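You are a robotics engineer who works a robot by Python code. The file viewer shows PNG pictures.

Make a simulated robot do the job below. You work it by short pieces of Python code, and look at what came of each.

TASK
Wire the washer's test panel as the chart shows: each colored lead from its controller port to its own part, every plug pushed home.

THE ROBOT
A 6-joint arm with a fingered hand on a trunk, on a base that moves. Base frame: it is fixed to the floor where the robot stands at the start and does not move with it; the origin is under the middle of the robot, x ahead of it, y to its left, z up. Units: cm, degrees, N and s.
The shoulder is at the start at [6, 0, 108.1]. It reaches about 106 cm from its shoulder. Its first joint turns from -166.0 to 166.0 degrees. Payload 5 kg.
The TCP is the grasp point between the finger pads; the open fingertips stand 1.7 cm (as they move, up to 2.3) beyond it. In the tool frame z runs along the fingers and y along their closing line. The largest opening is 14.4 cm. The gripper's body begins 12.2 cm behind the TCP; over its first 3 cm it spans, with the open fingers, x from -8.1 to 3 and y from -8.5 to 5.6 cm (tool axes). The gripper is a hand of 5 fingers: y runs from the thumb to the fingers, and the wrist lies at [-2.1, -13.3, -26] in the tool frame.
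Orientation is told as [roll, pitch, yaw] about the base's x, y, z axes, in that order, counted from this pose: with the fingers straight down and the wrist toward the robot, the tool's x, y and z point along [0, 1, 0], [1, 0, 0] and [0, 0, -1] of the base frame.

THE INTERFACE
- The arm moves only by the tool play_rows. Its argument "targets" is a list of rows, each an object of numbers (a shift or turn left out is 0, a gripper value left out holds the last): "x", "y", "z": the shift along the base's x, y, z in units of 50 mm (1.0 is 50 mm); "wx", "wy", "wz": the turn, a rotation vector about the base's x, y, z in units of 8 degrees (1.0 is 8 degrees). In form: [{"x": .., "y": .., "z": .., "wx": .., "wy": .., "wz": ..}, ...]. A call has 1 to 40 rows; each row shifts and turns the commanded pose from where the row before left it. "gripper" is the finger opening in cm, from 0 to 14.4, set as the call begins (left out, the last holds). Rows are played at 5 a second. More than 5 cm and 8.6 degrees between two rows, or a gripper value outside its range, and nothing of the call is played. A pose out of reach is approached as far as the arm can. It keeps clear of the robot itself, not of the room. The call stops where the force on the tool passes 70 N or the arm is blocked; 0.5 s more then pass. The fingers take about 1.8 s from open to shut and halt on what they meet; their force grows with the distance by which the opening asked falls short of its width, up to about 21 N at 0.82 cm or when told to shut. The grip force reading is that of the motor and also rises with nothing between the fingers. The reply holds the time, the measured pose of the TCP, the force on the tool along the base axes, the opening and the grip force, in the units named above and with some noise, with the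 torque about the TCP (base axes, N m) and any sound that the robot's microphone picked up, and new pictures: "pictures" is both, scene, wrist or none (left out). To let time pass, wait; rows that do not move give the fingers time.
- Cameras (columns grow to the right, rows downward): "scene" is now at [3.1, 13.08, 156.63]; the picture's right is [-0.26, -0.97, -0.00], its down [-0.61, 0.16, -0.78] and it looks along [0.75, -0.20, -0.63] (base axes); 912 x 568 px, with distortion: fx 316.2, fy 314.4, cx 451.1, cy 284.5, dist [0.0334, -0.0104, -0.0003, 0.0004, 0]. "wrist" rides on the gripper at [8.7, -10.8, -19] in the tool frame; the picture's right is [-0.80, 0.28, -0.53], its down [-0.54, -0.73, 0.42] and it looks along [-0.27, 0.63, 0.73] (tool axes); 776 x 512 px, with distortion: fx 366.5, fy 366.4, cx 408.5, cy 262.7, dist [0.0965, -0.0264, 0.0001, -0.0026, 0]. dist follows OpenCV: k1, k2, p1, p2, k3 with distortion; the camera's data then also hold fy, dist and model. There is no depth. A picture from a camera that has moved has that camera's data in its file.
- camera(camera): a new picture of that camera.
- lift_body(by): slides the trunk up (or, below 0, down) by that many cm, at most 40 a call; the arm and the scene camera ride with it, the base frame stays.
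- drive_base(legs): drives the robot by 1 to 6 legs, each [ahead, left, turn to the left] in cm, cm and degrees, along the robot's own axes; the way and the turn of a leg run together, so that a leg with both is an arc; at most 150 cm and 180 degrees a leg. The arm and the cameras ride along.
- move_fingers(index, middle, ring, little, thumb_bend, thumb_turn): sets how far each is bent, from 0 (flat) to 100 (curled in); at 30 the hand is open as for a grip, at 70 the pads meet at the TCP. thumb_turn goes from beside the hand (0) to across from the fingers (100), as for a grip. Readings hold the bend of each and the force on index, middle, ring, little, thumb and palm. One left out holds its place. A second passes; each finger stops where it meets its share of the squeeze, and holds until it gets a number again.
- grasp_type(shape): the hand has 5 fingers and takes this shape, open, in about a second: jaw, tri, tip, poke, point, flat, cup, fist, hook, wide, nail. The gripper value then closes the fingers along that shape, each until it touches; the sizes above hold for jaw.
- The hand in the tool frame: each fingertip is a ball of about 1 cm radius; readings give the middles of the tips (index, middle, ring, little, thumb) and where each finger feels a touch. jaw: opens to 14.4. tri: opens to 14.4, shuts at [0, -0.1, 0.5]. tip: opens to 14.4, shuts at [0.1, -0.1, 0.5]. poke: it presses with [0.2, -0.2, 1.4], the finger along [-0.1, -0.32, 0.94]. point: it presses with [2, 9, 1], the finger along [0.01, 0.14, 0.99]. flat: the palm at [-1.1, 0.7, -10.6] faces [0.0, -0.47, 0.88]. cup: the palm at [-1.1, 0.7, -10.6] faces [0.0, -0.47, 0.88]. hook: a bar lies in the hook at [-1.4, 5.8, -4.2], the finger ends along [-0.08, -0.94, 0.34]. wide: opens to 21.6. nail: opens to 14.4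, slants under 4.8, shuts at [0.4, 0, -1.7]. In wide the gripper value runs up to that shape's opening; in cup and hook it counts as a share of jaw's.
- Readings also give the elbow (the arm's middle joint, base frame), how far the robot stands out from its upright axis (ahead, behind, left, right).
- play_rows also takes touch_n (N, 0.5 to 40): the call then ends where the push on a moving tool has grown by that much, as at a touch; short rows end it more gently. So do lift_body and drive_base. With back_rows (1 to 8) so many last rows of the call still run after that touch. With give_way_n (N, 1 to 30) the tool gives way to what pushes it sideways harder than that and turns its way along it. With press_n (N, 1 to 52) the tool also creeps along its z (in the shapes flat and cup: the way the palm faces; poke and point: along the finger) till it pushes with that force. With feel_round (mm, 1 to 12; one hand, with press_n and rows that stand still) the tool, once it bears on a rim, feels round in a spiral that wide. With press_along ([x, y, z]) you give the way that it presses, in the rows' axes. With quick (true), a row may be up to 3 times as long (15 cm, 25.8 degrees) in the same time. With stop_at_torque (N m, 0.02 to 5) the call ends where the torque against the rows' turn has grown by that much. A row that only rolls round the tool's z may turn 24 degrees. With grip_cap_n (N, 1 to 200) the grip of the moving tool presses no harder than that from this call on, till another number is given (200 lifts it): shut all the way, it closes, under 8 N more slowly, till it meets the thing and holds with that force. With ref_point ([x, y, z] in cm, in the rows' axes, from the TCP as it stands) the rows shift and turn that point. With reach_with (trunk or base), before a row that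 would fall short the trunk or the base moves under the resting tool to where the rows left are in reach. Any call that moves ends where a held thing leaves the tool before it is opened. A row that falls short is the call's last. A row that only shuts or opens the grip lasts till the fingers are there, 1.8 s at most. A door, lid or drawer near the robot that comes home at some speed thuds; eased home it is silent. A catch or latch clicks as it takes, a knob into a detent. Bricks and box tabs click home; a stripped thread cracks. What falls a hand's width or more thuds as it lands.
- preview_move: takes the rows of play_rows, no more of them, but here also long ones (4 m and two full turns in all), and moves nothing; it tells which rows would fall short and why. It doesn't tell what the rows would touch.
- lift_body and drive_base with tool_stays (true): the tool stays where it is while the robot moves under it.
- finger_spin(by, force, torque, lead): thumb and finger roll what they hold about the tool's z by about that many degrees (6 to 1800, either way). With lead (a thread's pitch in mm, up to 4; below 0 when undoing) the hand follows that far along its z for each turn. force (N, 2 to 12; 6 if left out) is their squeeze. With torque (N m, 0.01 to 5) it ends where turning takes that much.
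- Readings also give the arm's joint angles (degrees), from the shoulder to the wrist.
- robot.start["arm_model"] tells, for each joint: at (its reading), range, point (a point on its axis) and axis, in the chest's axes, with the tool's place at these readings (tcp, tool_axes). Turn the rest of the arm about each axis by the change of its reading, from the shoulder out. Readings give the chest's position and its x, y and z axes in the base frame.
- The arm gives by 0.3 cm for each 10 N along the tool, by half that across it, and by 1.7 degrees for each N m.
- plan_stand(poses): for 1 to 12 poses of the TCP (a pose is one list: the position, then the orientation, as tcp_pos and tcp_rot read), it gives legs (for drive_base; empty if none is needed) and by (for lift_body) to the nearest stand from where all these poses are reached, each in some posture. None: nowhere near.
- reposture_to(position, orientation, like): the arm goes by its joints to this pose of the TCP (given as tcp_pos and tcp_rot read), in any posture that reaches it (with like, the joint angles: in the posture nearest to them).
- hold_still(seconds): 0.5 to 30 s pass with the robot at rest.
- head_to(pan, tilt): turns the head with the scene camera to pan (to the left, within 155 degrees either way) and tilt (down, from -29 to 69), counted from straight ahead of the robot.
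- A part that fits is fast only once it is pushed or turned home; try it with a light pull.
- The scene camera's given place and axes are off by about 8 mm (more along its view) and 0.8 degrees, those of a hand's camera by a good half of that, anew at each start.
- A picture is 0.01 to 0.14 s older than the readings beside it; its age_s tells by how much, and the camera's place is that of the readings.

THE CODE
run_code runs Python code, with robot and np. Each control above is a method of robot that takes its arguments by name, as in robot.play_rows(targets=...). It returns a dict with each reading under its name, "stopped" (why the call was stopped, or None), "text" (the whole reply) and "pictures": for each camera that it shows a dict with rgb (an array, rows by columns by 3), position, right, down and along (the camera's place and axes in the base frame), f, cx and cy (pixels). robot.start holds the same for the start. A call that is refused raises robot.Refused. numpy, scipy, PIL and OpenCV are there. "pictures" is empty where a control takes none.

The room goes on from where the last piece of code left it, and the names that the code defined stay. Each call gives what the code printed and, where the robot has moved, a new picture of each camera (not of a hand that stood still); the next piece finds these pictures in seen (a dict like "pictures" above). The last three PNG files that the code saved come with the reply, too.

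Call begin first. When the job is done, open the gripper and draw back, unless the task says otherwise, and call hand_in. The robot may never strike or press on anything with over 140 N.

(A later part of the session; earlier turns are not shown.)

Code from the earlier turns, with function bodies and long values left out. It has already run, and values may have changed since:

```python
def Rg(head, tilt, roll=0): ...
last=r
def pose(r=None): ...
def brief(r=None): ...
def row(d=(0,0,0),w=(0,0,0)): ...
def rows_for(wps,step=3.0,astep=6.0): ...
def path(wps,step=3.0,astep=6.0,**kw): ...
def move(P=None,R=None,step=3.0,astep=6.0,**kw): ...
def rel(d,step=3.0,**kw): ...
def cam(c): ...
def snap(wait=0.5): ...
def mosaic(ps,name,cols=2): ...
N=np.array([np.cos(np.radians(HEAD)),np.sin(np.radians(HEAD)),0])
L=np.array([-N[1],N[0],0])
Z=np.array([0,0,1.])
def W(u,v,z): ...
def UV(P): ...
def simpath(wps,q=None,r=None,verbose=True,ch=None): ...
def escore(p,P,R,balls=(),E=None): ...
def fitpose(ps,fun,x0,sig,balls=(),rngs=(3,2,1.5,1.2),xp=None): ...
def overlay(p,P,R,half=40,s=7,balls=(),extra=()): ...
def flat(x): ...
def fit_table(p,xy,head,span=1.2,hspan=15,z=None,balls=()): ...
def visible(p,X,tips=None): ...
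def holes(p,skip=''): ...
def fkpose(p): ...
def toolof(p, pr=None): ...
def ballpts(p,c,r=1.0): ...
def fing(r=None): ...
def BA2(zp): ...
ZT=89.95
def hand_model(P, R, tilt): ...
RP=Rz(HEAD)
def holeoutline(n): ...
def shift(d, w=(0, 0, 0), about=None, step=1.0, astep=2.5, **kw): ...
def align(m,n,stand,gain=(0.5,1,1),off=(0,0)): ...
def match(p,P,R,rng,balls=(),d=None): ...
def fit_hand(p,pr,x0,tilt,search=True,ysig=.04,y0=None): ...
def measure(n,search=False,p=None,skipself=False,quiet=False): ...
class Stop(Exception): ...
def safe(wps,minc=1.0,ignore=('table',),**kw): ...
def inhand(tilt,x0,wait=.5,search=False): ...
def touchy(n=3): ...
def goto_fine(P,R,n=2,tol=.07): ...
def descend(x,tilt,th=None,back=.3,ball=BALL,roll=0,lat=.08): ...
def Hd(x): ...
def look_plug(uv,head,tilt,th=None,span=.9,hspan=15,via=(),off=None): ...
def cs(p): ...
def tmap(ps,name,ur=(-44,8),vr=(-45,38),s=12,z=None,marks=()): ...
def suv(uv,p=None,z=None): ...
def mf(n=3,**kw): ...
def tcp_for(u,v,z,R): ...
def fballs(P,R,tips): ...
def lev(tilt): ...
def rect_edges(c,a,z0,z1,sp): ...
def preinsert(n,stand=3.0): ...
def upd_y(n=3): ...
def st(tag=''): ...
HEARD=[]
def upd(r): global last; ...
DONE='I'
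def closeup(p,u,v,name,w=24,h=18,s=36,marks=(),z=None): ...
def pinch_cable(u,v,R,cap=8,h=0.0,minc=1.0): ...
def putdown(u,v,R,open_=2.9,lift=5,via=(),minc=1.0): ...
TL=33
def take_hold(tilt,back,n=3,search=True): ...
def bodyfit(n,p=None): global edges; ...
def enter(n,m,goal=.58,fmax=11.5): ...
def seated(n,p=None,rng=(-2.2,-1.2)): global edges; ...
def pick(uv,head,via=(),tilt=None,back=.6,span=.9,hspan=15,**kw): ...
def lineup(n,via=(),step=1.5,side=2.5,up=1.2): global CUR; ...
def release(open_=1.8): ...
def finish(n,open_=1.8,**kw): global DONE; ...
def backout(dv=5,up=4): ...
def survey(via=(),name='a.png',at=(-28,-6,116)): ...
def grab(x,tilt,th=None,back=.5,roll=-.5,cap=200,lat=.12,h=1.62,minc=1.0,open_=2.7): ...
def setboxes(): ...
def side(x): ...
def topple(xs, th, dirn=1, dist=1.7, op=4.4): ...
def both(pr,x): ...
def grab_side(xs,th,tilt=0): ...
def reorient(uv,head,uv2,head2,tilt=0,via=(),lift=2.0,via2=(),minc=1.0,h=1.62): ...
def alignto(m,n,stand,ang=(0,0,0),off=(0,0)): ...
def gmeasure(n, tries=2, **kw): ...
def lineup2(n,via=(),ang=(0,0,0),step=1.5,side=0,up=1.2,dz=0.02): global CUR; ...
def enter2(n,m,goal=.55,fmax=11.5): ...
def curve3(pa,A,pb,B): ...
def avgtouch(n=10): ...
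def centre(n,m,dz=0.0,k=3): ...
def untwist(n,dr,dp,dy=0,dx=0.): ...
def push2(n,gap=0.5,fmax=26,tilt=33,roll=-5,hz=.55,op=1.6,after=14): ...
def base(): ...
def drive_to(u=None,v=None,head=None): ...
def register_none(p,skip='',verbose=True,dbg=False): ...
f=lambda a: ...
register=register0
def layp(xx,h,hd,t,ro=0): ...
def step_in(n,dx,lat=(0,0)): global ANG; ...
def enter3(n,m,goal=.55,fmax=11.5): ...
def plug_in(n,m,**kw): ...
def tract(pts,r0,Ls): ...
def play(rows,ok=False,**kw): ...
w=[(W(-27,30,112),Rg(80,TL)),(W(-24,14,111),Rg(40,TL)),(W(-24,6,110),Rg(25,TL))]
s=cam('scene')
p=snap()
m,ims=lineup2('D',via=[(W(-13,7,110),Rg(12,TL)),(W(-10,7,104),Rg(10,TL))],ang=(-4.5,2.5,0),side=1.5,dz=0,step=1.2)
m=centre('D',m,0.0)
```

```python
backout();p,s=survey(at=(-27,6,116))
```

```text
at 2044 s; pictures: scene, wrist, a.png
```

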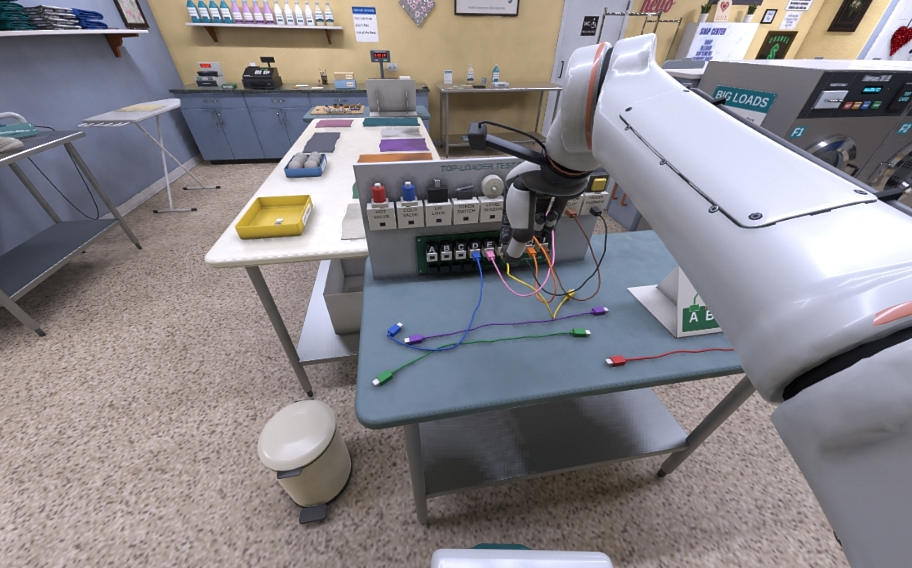

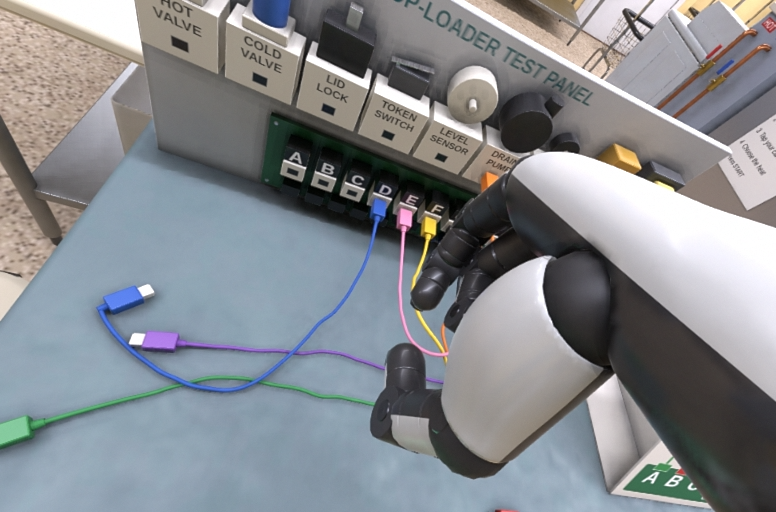

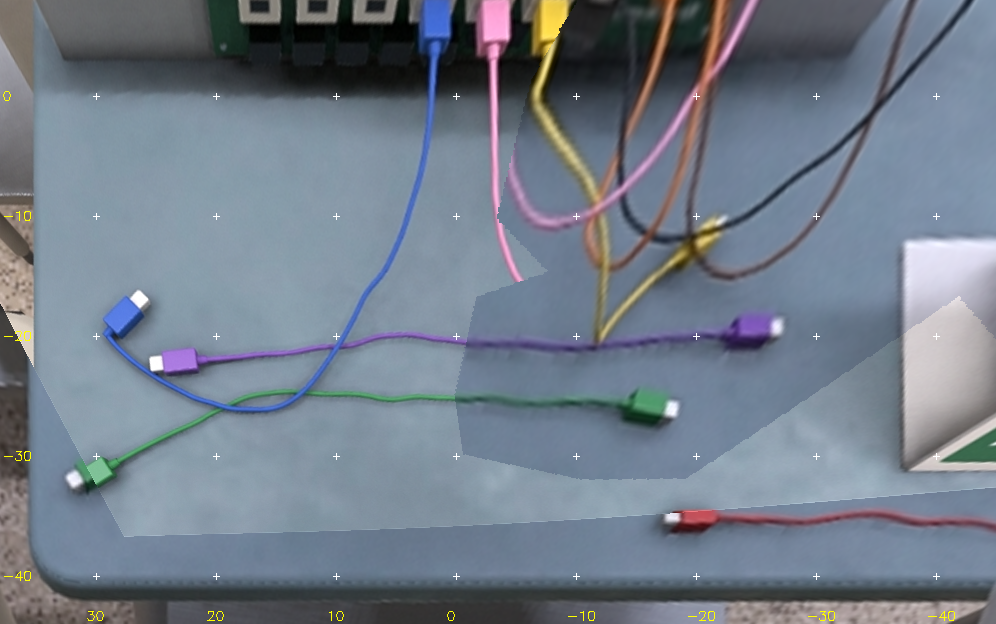

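```python
r=upd(robot.grasp_type(shape='poke'));print(r['fingertips'])
PK=np.array([.2,-.2,1.4]);R=Rg(80,0)
def pk(u,v,z,R): return W(u,v,z)-R@PK
safe([(pk(-25,19,ZT+8,R),R)],step=2.5);p=snap();pr,_=register(p,skip=DONE,verbose=False);x,e=fit_table(pr,W(-22,23,0),103);print(UV(flat(x)[0]),x[2],e);mosaic([overlay(pr,*flat(x),half=50,s=6)],'a.png',1)
```

```text
[[0.27, 0.49, 0.57], [-1.34, -0.61, -6.13], [-3.64, -0.99, -7.15], [-5.26, -1.16, -8.16], [1.28, -0.14, -5.44]]
[-22.06  22.97  90.65] 105.99490695775688 0.2935713725952251
at 2049 s; pictures: scene, wrist, a.png
```

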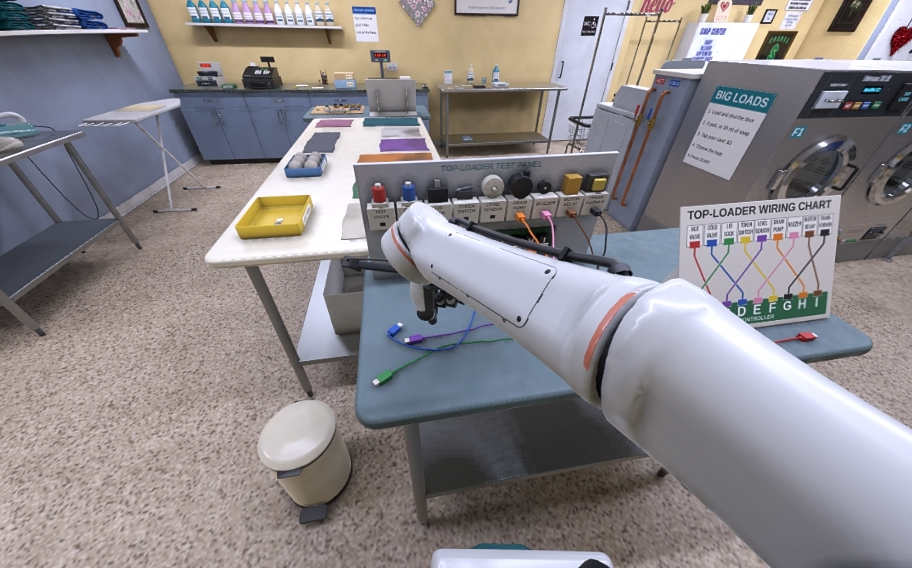

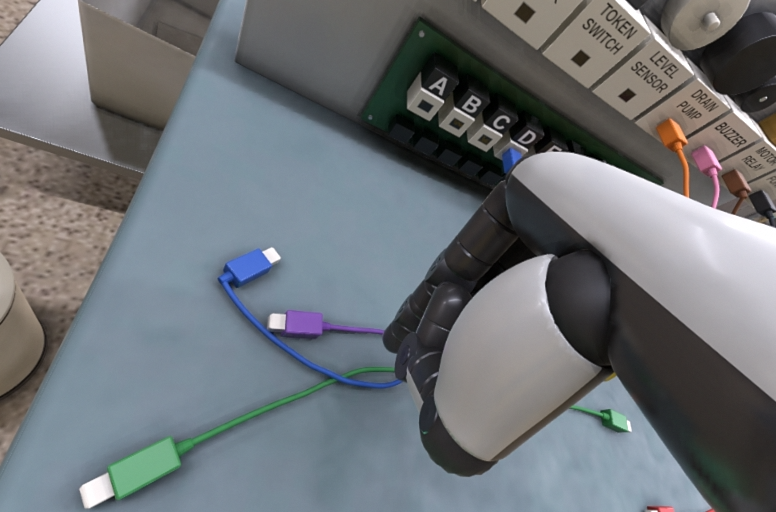

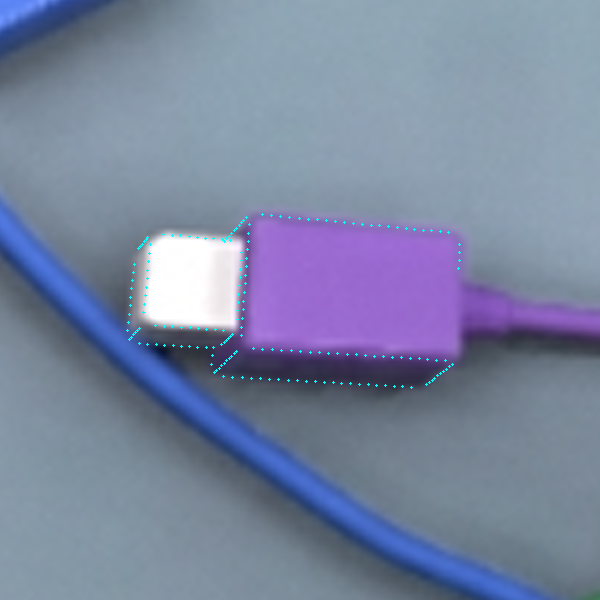

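```python
IB=np.array([.27,.49,.57])
def pk(u,v,z,R): return W(u,v,z)-R@IB
t=pk(-24.0,22.4,ZT+4,R);move(t,R,step=1);goto_fine(t,R,1);r=rel([0,0,-2.3],step=.2,touch_n=2);print(r['stopped'],mf(),last.get('touch'))
r=path([(pose()[0]+4*N-.3*L,R),(pose()[0]+8.5*N-1.8*L,R)],step=.3,touch_n=3);print(r['stopped']);rel(-.5*N+.3*Z,step=.3);rel([0,0,4],step=1);move(pk(-19,17,ZT+8,R),R,step=1.5);p=snap();closeup(p,-17,23,'b.png',w=22,h=18,s=30)
```

```text
None [ 0.23  0.21 -0.01] None
None
at 2066 s; pictures: scene, wrist, b.png
```

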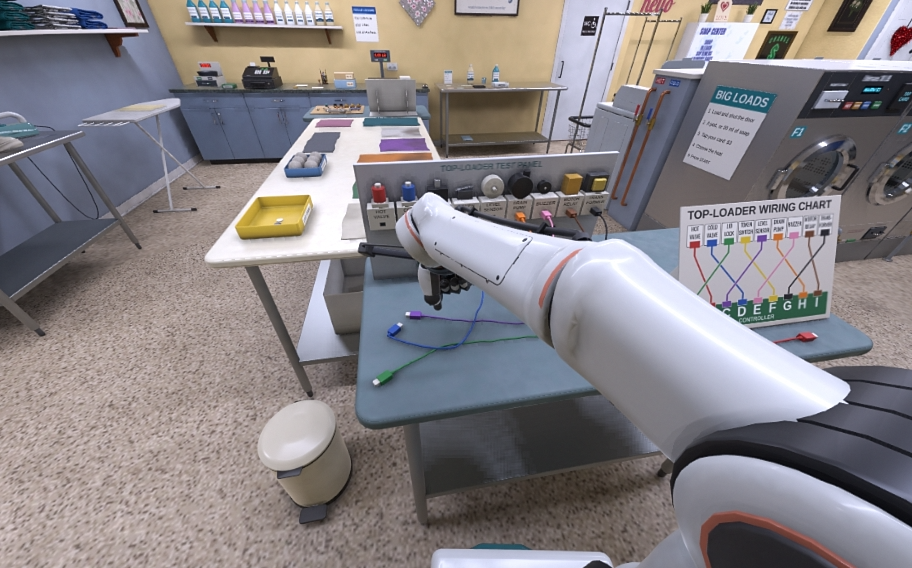

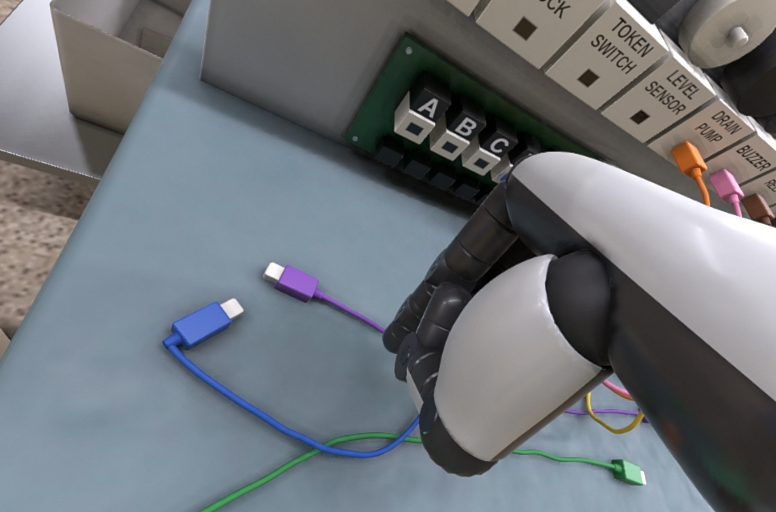

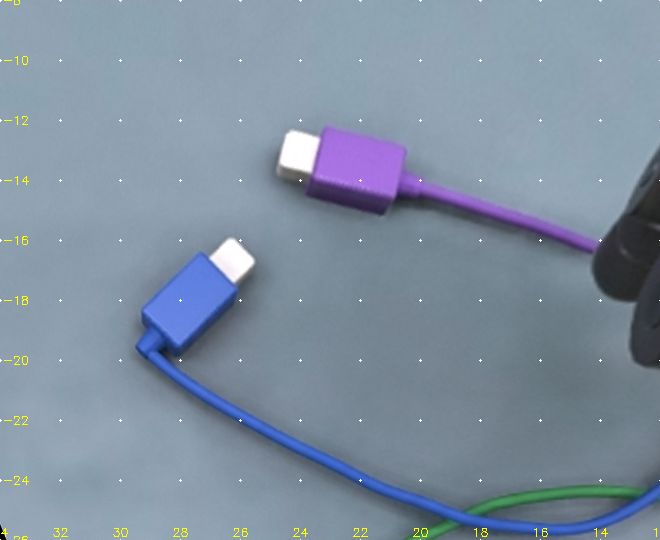

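```python
upd(robot.grasp_type(shape='nail'));play([row()]*8,gripper=2.7)
x=pick((-13.8,22.2),88,via=[(W(-19,19,101),Rg(85,25))],back=.7,h=1.62)
```

```text
plug [-13.93  22.23  90.65] head 85.8 e 0.15
 down err [-0.03  0.07 -0.01] F [-0.1  0.2 -0. ] None
 grip 20.6 1.1 [[0.37, 0.79, -1.28], [0.17, -1.0, -1.58]] F [0.05, -0.07, -0.12]
 hold: contact [-0.51  0.11  0.85] plug [ 0.22  0.12  0.58 -2.65 -2.85  3.66] e 0.23 gf 21.0
at 2086 s; pictures: scene, wrist, a.png
```

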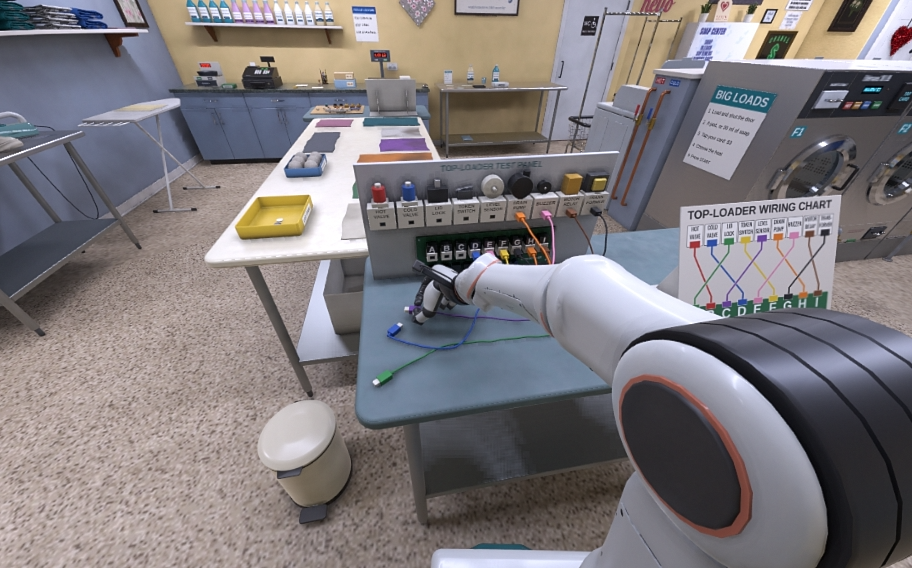

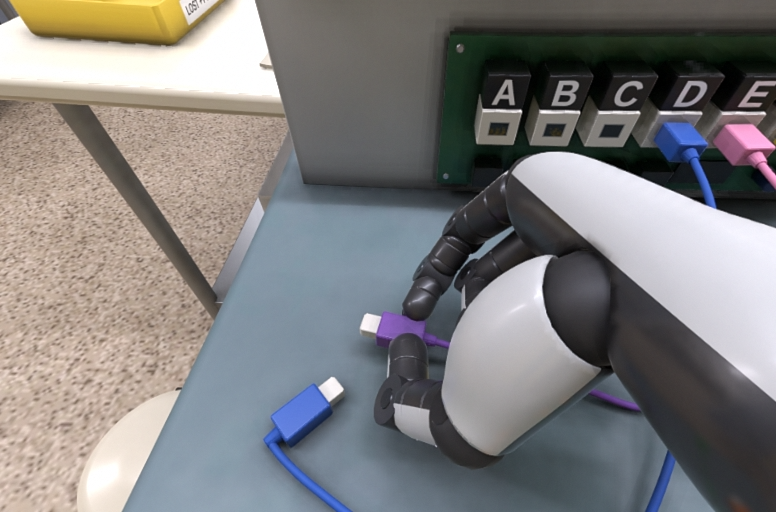

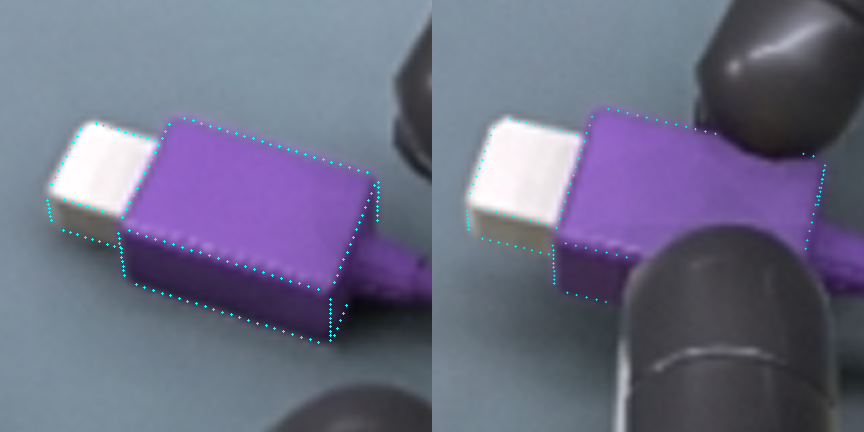

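```python
m,ims=lineup2('C',via=[(W(-11,19,97),Rg(50,TL)),(W(-9,12,100),Rg(12,TL))],ang=(-3.5,2,0),side=1.5,dz=0,step=1.0);mosaic(ims,'a.png',2)
```

```text
clear {}
  meas C tip [-1.75  0.18 -0.12] rpy [-2.   1.3 -1.9] hand [ 0.1   0.2   0.54 -2.85 -1.56  2.23] e 0.16  gf 20.8 F [ 0.1  0.1 -0.1]
  meas C tip [-1.04  0.1  -0.01] rpy [-3.1  1.9  0.2] hand [ 0.1   0.2   0.53 -2.9  -1.65  2.18] e 0.15  gf 20.8 F [ 0.  -0.3 -0.2]
  meas C tip [-0.41 -0.06  0.02] rpy [-2.5  1.8 -0.2] hand [ 0.1   0.22  0.58 -2.46 -1.83  1.75] e 0.16  gf 21.0 F [ 0.2 -0.1 -0.4]
  meas C tip [-0.39 -0.07 -0.  ] rpy [-2.5  1.8 -0.2] hand [ 0.1   0.22  0.58 -2.47 -1.82  1.75] e 0.16  gf 20.5 F [-0.3 -0.3 -0.1]
  meas C tip [-0.36  0.08 -0.02] rpy [-2.6  1.8 -0.2] hand [ 0.1   0.22  0.58 -2.48 -1.83  1.74] e 0.16  gf 20.8 F [-0.   0.1 -0.2]
  meas C tip [-0.36  0.08 -0.01] rpy [-2.6  1.8 -0.2] hand [ 0.1   0.22  0.58 -2.43 -1.78  1.74] e 0.16  gf 21.1 F [ 0.2  0.3 -0.2]
 contact [-0.57  0.23  0.69] [(0.8, 'plugD', 'h5'), (1.7, 'parts', 'h16')]
   ff [18.2, 0.0, 0.0, 0.0, 18.7, 0.1] touch [[-0.11, 0.71, -0.77], None, None, None, [-0.09, -1.03, -1.02]] tips [0.4, 1.57, -1.52] [0.31, -1.8, -1.79]
at 2102 s; pictures: scene, wrist, a.png
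```

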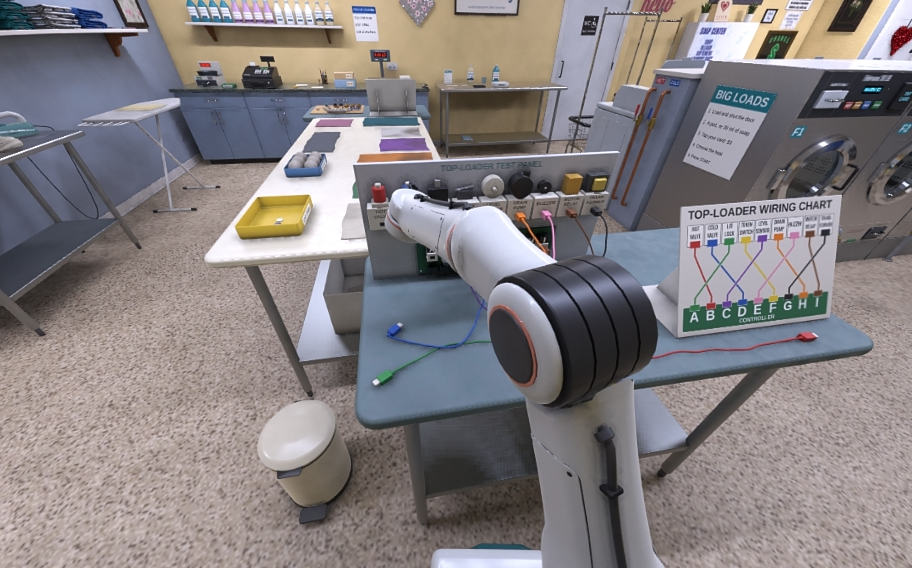

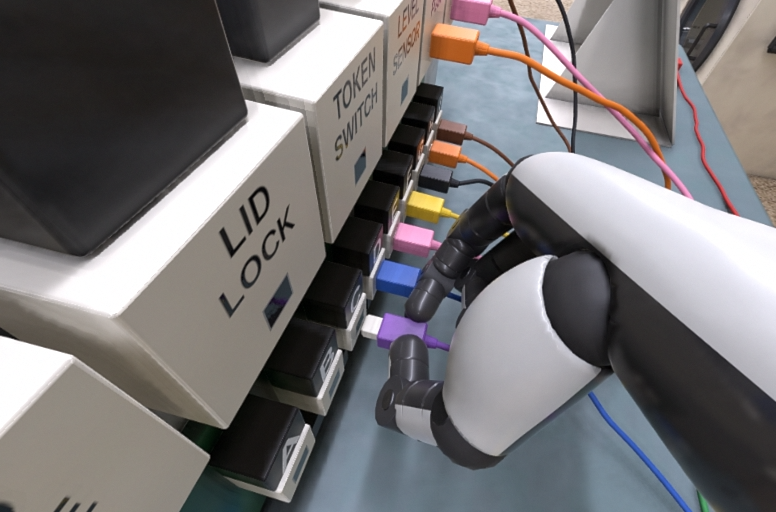

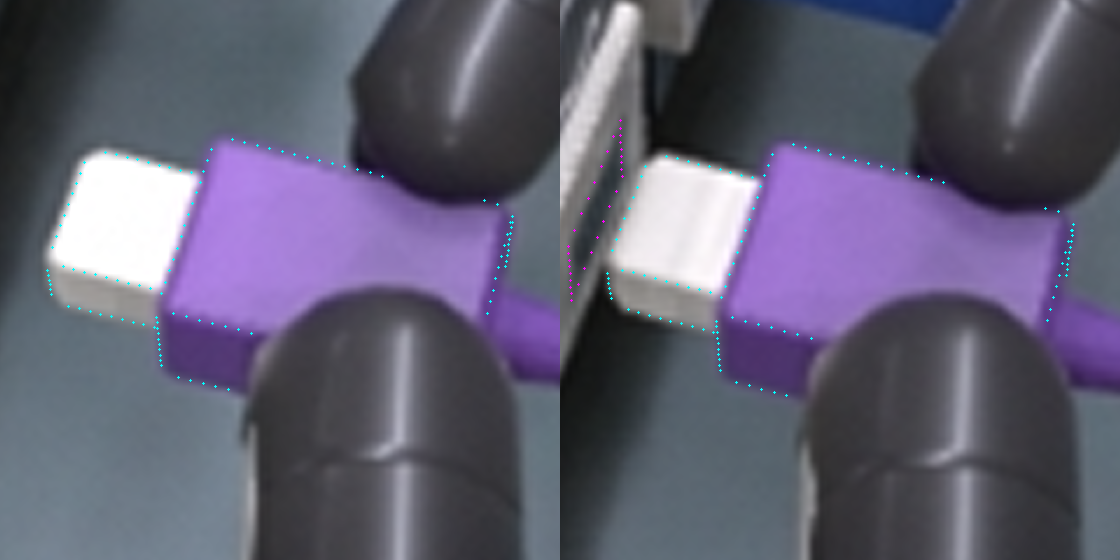

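```python
shift(RP@np.array([0,-.04,0]));m=gmeasure('C');plug_in('C',m)
```

```text
meas C tip [-0.33 -0.09  0.01] rpy [-2.5  1.8 -0.2] hand [ 0.1   0.22  0.58 -2.43 -1.82  1.72] e 0.21  gf 21.3 F [ 0.   0.2 -0. ]
  in [-0.08 -0.08 -0.01] [-3.  3. -1.] F [-3.4  1.1  1.3] hand [0.1  0.22 0.59] 22.2 19.2
  in [ 0.04 -0.13 -0.01] [-3.  3. -1.] F [-2.8  1.4  1.5] hand [0.11 0.22 0.57] 22.5 19.2
  in [ 0.1  -0.13  0.04] [-3.  2. -1.] F [-5.8  1.9  2. ] hand [0.12 0.22 0.58] 22.5 19.3
  in [0.17 0.04 0.14] [-3.  2. -1.] F [-7.2  1.6  2.4] hand [0.12 0.22 0.6 ] 22.2 19.2
  in [0.27 0.06 0.1 ] [-2.  4. -1.] F [-6.5  1.1  1. ] hand [0.09 0.22 0.55] 19.6 18.6
  in [0.39 0.03 0.11] [-2.  3. -1.] F [-9.1  1.8  1.8] hand [0.08 0.22 0.54] 20.5 19.1
  in [ 0.42 -0.03  0.06] [-1.  4. -1.] F [-6.6  1.1  2. ] hand [0.08 0.22 0.54] 20.6 18.7
  in [ 0.47 -0.02  0.07] [-1.  3. -0.] F [-8.4  1.5  1.9] hand [0.07 0.22 0.52] 20.7 19.3
  in [0.56 0.05 0.12] [-1.  3. -1.] F [-11.    0.3   2.3] hand [0.02 0.22 0.53] 21.1 18.7
True [0.56 0.05 0.12]
 released F [0.2 1.4 2.5] [2.9, 0.0, 0.0, 0.1, 0.0, 0.0] 1.73
 port C gap 0.51 [-0.02  0.03 -0.04  1.3   0.46] e 0.19
  >> 2144.7 ['heard: snap']
  start F [-0.4  0.5 -0.3] touch 0.12; 0.19:-2 0.24:-6 0.43:-8 0.46:-12 0.37:-11 0.54:-9 0.83:-9 0.88:-7 1.01:-8 1.01:-10 1.05:-12 1.17:-13 1.20:-15 end F [-15.4  -1.9   0.9] [7.8, 0.0, 0.0, 0.0, 11.2, 0.0] [[0.7, 0.87, -0.91], None, None, None, [0.65, -0.6, -0.96]]
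 port C gap 0.02 [ 0.    0.01  0.38 -2.75  2.29] e 0.23
I8HG9FE76DC [(2144.7, ['heard: snap'])]
at 2160 s; pictures: scene, wrist, a.png
```

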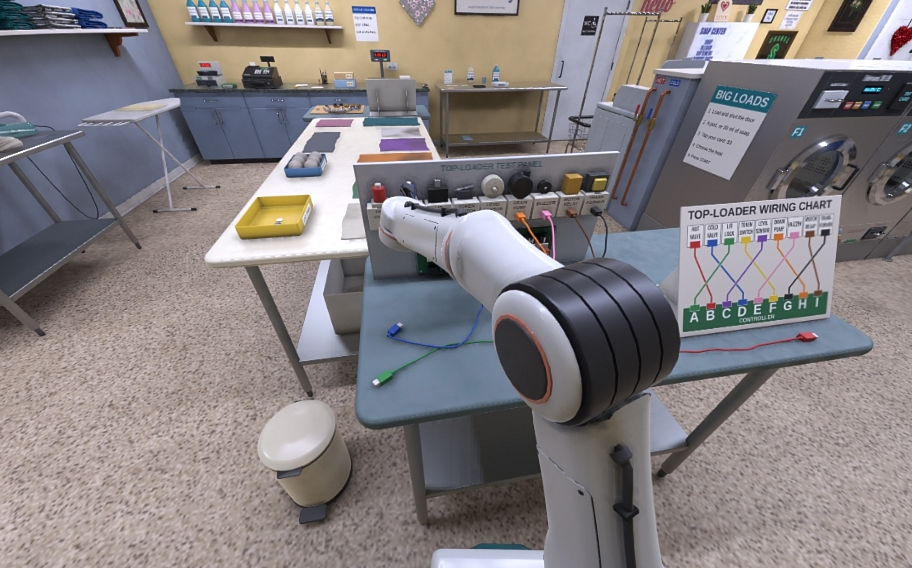

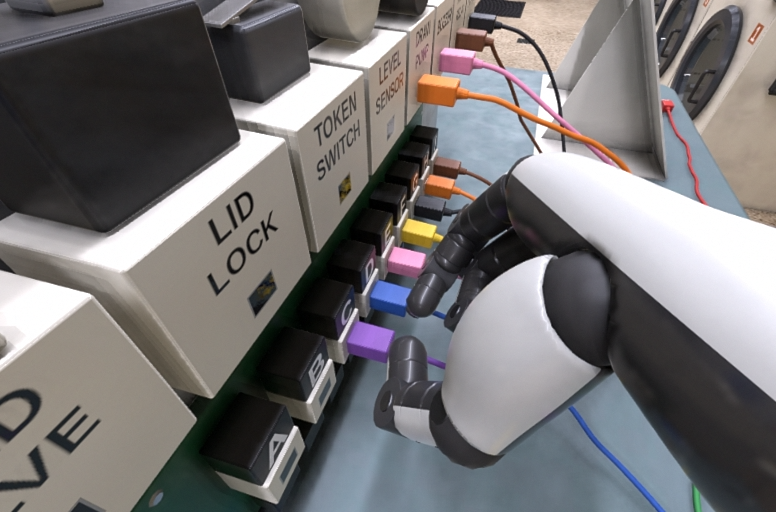

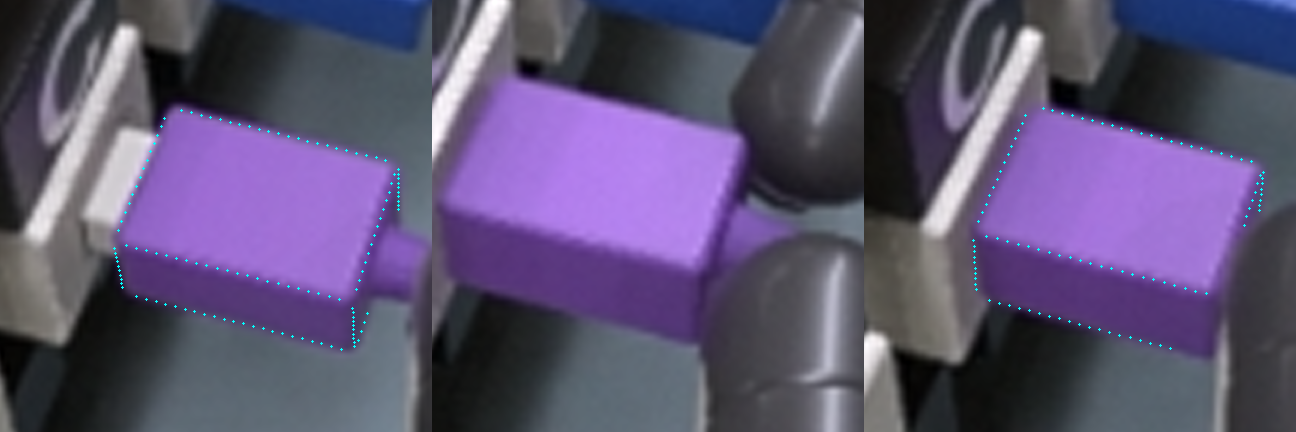

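```python
backout();p,s=survey(at=(-30,-14,116))
```

```text
at 2168 s; pictures: scene, wrist, a.png
```

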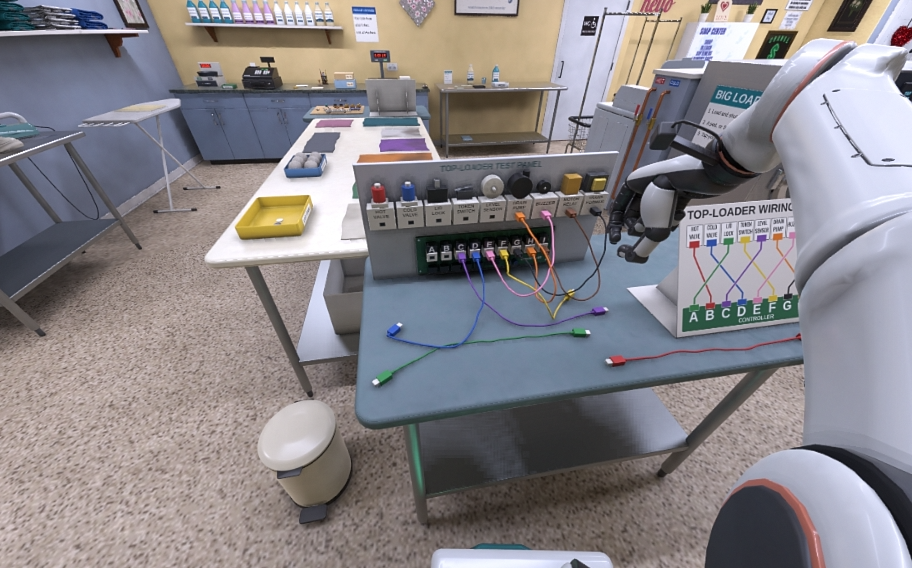

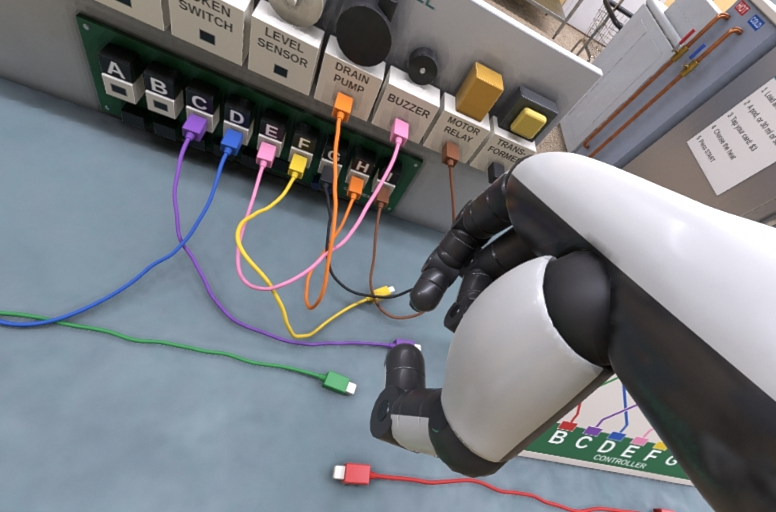

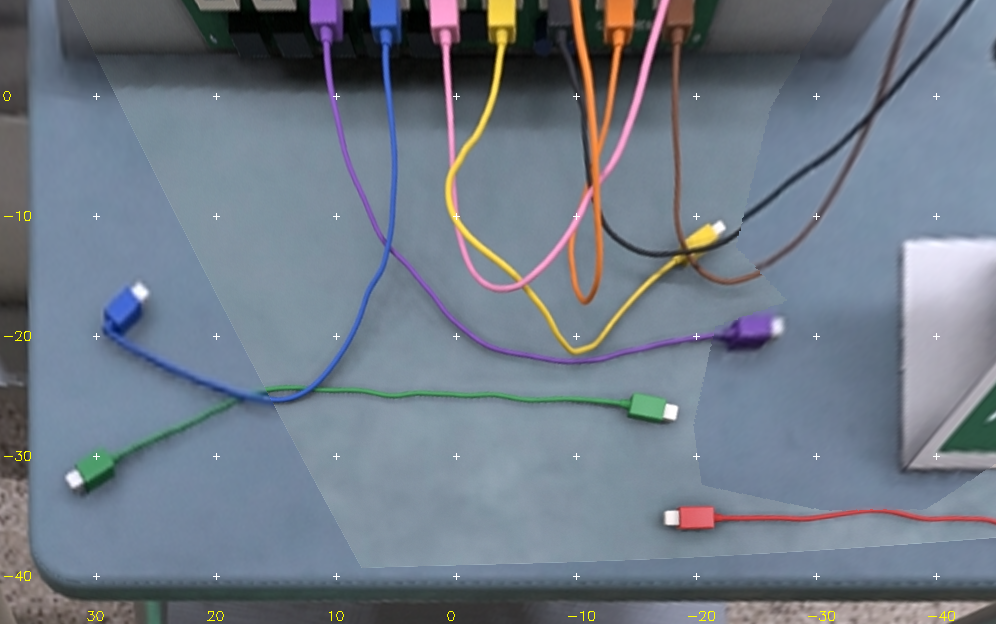

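```python
def prev(wps):
    rows=rows_for(wps,6,10);r=robot.preview_move(targets=rows[:40]);t=r['text'].split('\n')[0];print(' preview',len(rows),t[:200]);return 'every row' in t
x=pick((-35.2,-20),100,via=[(W(-34,-18,106),Rg(95,25))],back=.7,h=1.62)
PW=[(W(-36,-10,95),Rg(100,TL)),(W(-36,20,96),Rg(100,TL)),(W(-36,44,97),Rg(100,TL)),(W(-24,36,104),Rg(70,TL)),(W(-14,20,104),Rg(20,TL))]
prev(PW);simpath(PW);
```

```text
plug [-35.38 -19.54  90.65] head 100.6 e 0.18
 down err [ 0.17 -0.18 -0.09] F [-0.2 -0.2 -0.5] None
 grip 20.5 1.27 [[0.15, 0.85, -1.35], [0.07, -0.85, -1.33]] F [-0.08, 0.53, -0.02]
 hold: contact [-0.64 -0.03  1.12] plug [-0.13 -0.03  0.82  1.61  0.25  3.35] e 0.18 gf 20.4
 preview 21 would fall short: row 8, 9, 10, 11, 12, 13, 14, 15, 16, 17, 18, 19, 20, 21 (row 8: the arm would meet the robot's body; short by 4.7 cm and 0.0 degrees; another posture of the arm reaches the last pos
  sim [-36. -10.  95.] [ 45.  -1. 120.  26.  86. -91.] err 0.00 jump 5 {'table': (3.8, 'h2')}
  sim [-36.  20.  96.] [ -1. -33. 145.  38.  50. -42.] err 0.00 jump 8 {}
  sim [-36.  44.  97.] [-51. -20. 134. -18.  21.  57.] err 0.00 jump 15 {}
  sim [-24.  36. 104.] [-46. -14. 119. -49.  43.  89.] err 0.00 jump 15 {}
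  sim [-14.  20. 104.] [-39.   3. 102. -73.  80. 115.] err 0.00 jump 15 {}
at 2185 s; pictures: scene, wrist, a.png
```

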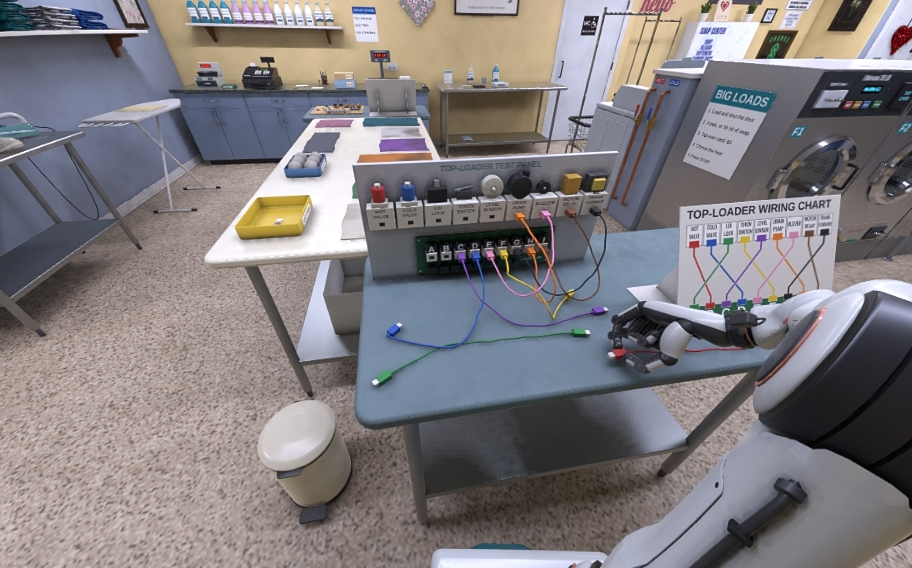

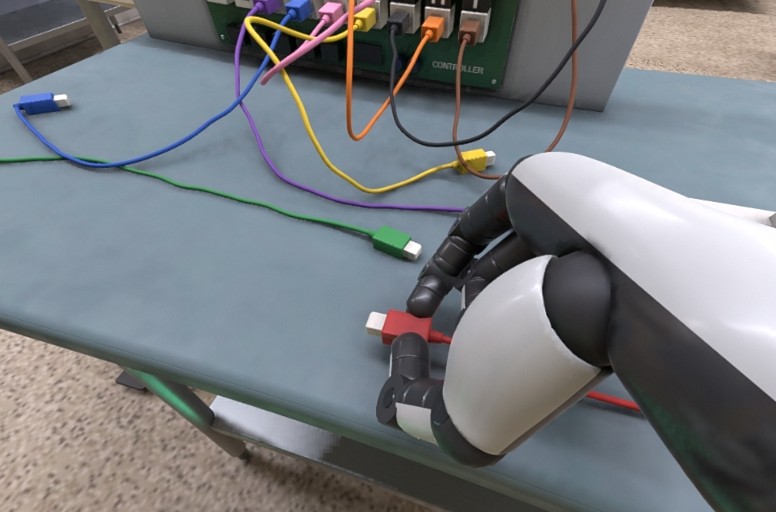

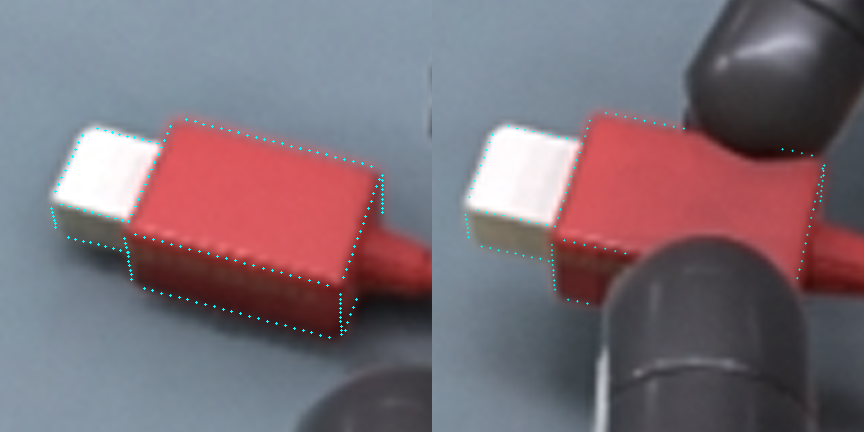

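```python
for hd,uu,z in [(115,-34,98),(125,-35,98),(115,-33,101)]:
    PW=[(W(-35,-10,96),Rg(105,TL)),(W(uu,10,z),Rg(hd,25)),(W(uu,28,z),Rg(hd,25)),(W(uu,46,z),Rg(hd-10,25)),(W(-24,36,104),Rg(70,TL)),(W(-14,20,104),Rg(20,TL))]
    ok=prev(PW);q,e,j,cl=simpath(PW,verbose=False);print(hd,uu,z,e,j)
    if ok: break
simpath(PW);
```

```text
preview 22 every row is in reach
115 -34 98 5.82932472617537e-11 14.899538192614408
  sim [-35. -10.  96.] [ 43.   2. 115.  23.  90. -93.] err 0.00 jump 4 {'table': (4.1, 'h2')}
  sim [-34.  10.  98.] [ 15. -19. 129.  27.  73. -73.] err 0.00 jump 6 {}
  sim [-34.  28.  98.] [-19. -24. 133.  27.  47. -34.] err 0.00 jump 9 {}
  sim [-34.  46.  98.] [-53. -13. 124. -20.  30.  47.] err 0.00 jump 15 {}
  sim [-24.  36. 104.] [-46. -14. 119. -49.  43.  89.] err 0.00 jump 15 {}
  sim [-14.  20. 104.] [-39.   3. 102. -73.  80. 115.] err 0.00 jump 15 {}
at 2185 s; pictures: scene, wrist
```

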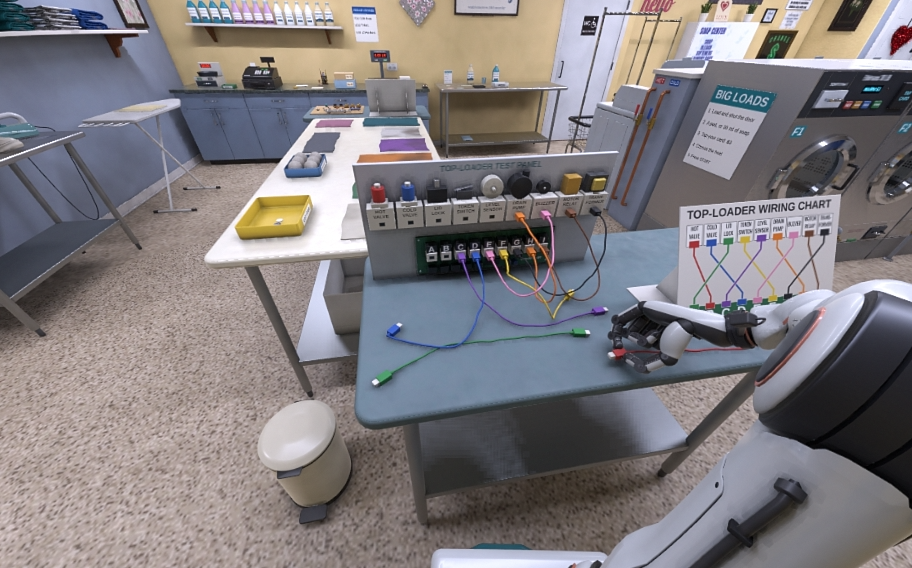

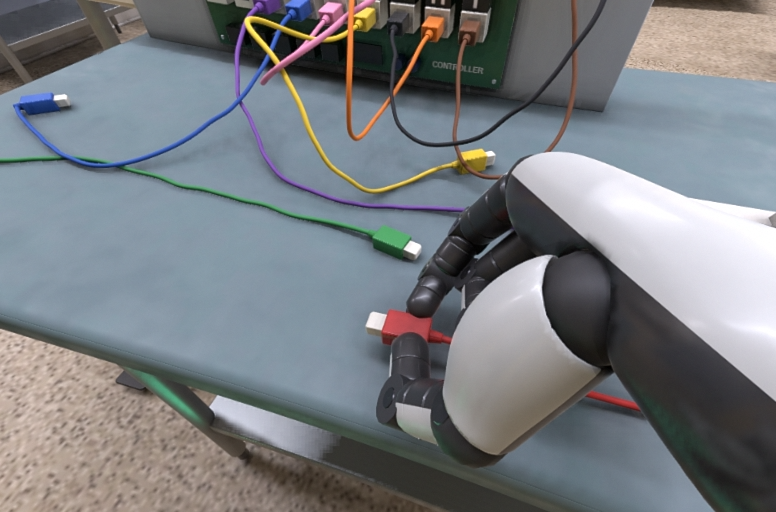

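```python
PW=[(W(-35,-10,96),Rg(105,TL)),(W(-34,10,98),Rg(115,25)),(W(-34,28,98),Rg(115,25)),(W(-34,38,99),Rg(110,25))]
r=safe(PW,step=.6,astep=3,touch_n=3);print(r['stopped'],mf());fing()
if not r['stopped']:
    PW=[(W(-25,32,106),Rg(80,TL)),(W(-16,20,106),Rg(30,TL))]
    if prev(PW): safe(PW,step=1,astep=3)
s=cam('scene');p=snap()
```

```text
None [-0.23  0.31 -0.15]
   ff [17.5, 0.1, 0.1, 0.1, 17.4, 0.1] touch [[0.22, 0.81, -1.23], None, None, None, [0.2, -0.83, -1.44]] tips [0.6, 1.59, -1.55] [0.27, -1.73, -1.81]
 preview 9 every row is in reach
at 2218 s; pictures: scene, wrist
```

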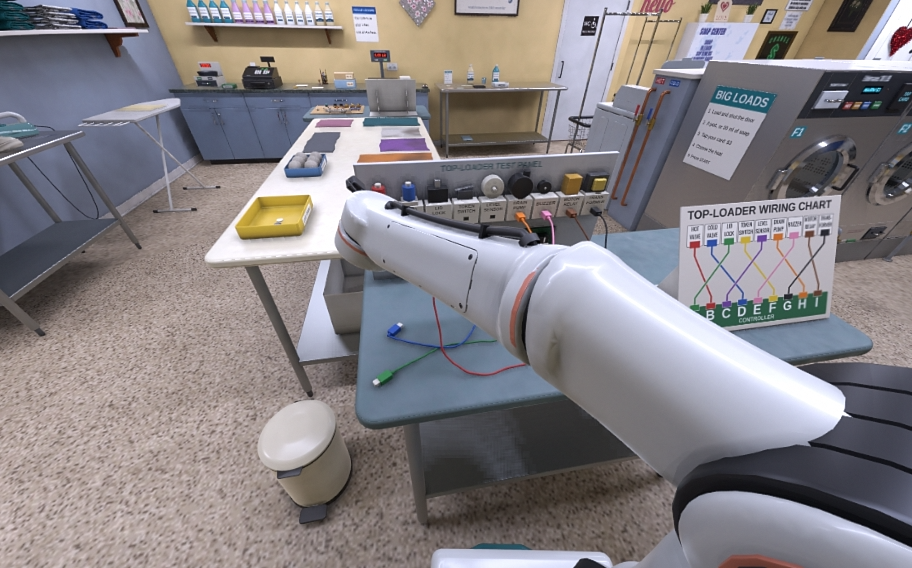

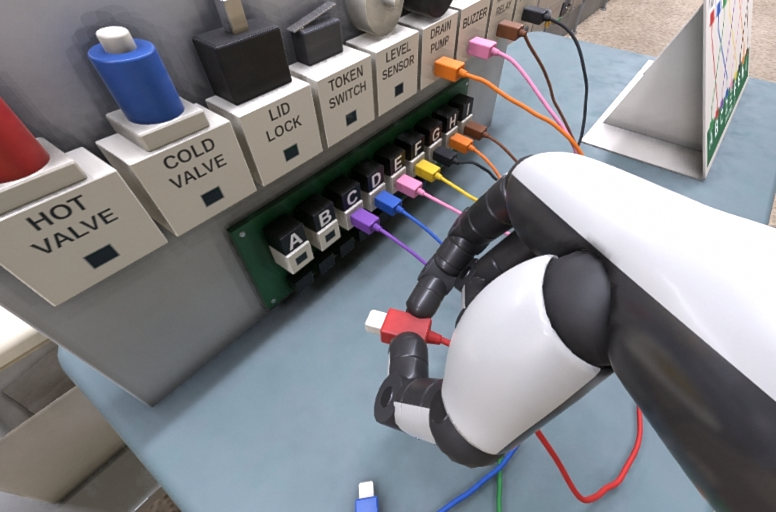

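```python
m,ims=lineup2('B',via=[(W(-10,15,102),Rg(12,TL))],ang=(-4.5,2.5,0),side=1.5,dz=0,step=1.0);mosaic(ims,'a.png',2)
```

```text
clear {'plugC': (1.2, 'h5')}
  meas B tip [-1.98  0.07 -0.04] rpy [-0.5  1.1 -1. ] hand [-0.11  0.01  0.8   0.02  1.54  2.51] e 0.17  gf 21.4 F [ 0.   0.1 -0.2]
  meas B tip [-1.05  0.06 -0.11] rpy [-3.4  2.3  0. ] hand [-0.11  0.01  0.8  -0.18  1.23  2.63] e 0.17  gf 21.1 F [-0.   0.   0.2]
  meas B tip [-0.26  0.05 -0.02] rpy [-4.5  3.   0.3] hand [-0.09 -0.    0.84 -0.55  1.71  3.05] e 0.24  gf 20.8 F [ 0.1 -0.3 -0.2]
  meas B tip [-0.25 -0.03  0.05] rpy [-4.3  3.   0.4] hand [-0.09 -0.    0.84 -0.42  1.69  3.13] e 0.23  gf 21.0 F [-0.3  0.1  0. ]
  meas B tip [-0.23 -0.01  0.03] rpy [-4.1  2.8  0.4] hand [-0.09 -0.    0.84 -0.22  1.55  3.11] e 0.24  gf 20.9 F [ 0.1  0.2 -0.1]
 contact [-0.6  -0.01  1.21] [(0.6, 'plugC', 'h5'), (1.8, 'low', 'h2')]
   ff [17.5, 0.0, 0.0, 0.0, 17.3, 0.0] touch [[0.2, 0.91, -1.28], None, None, None, [0.03, -0.88, -1.38]] tips [0.51, 1.51, -1.6] [0.38, -1.67, -1.82]
at 2231 s; pictures: scene, wrist, a.png
```

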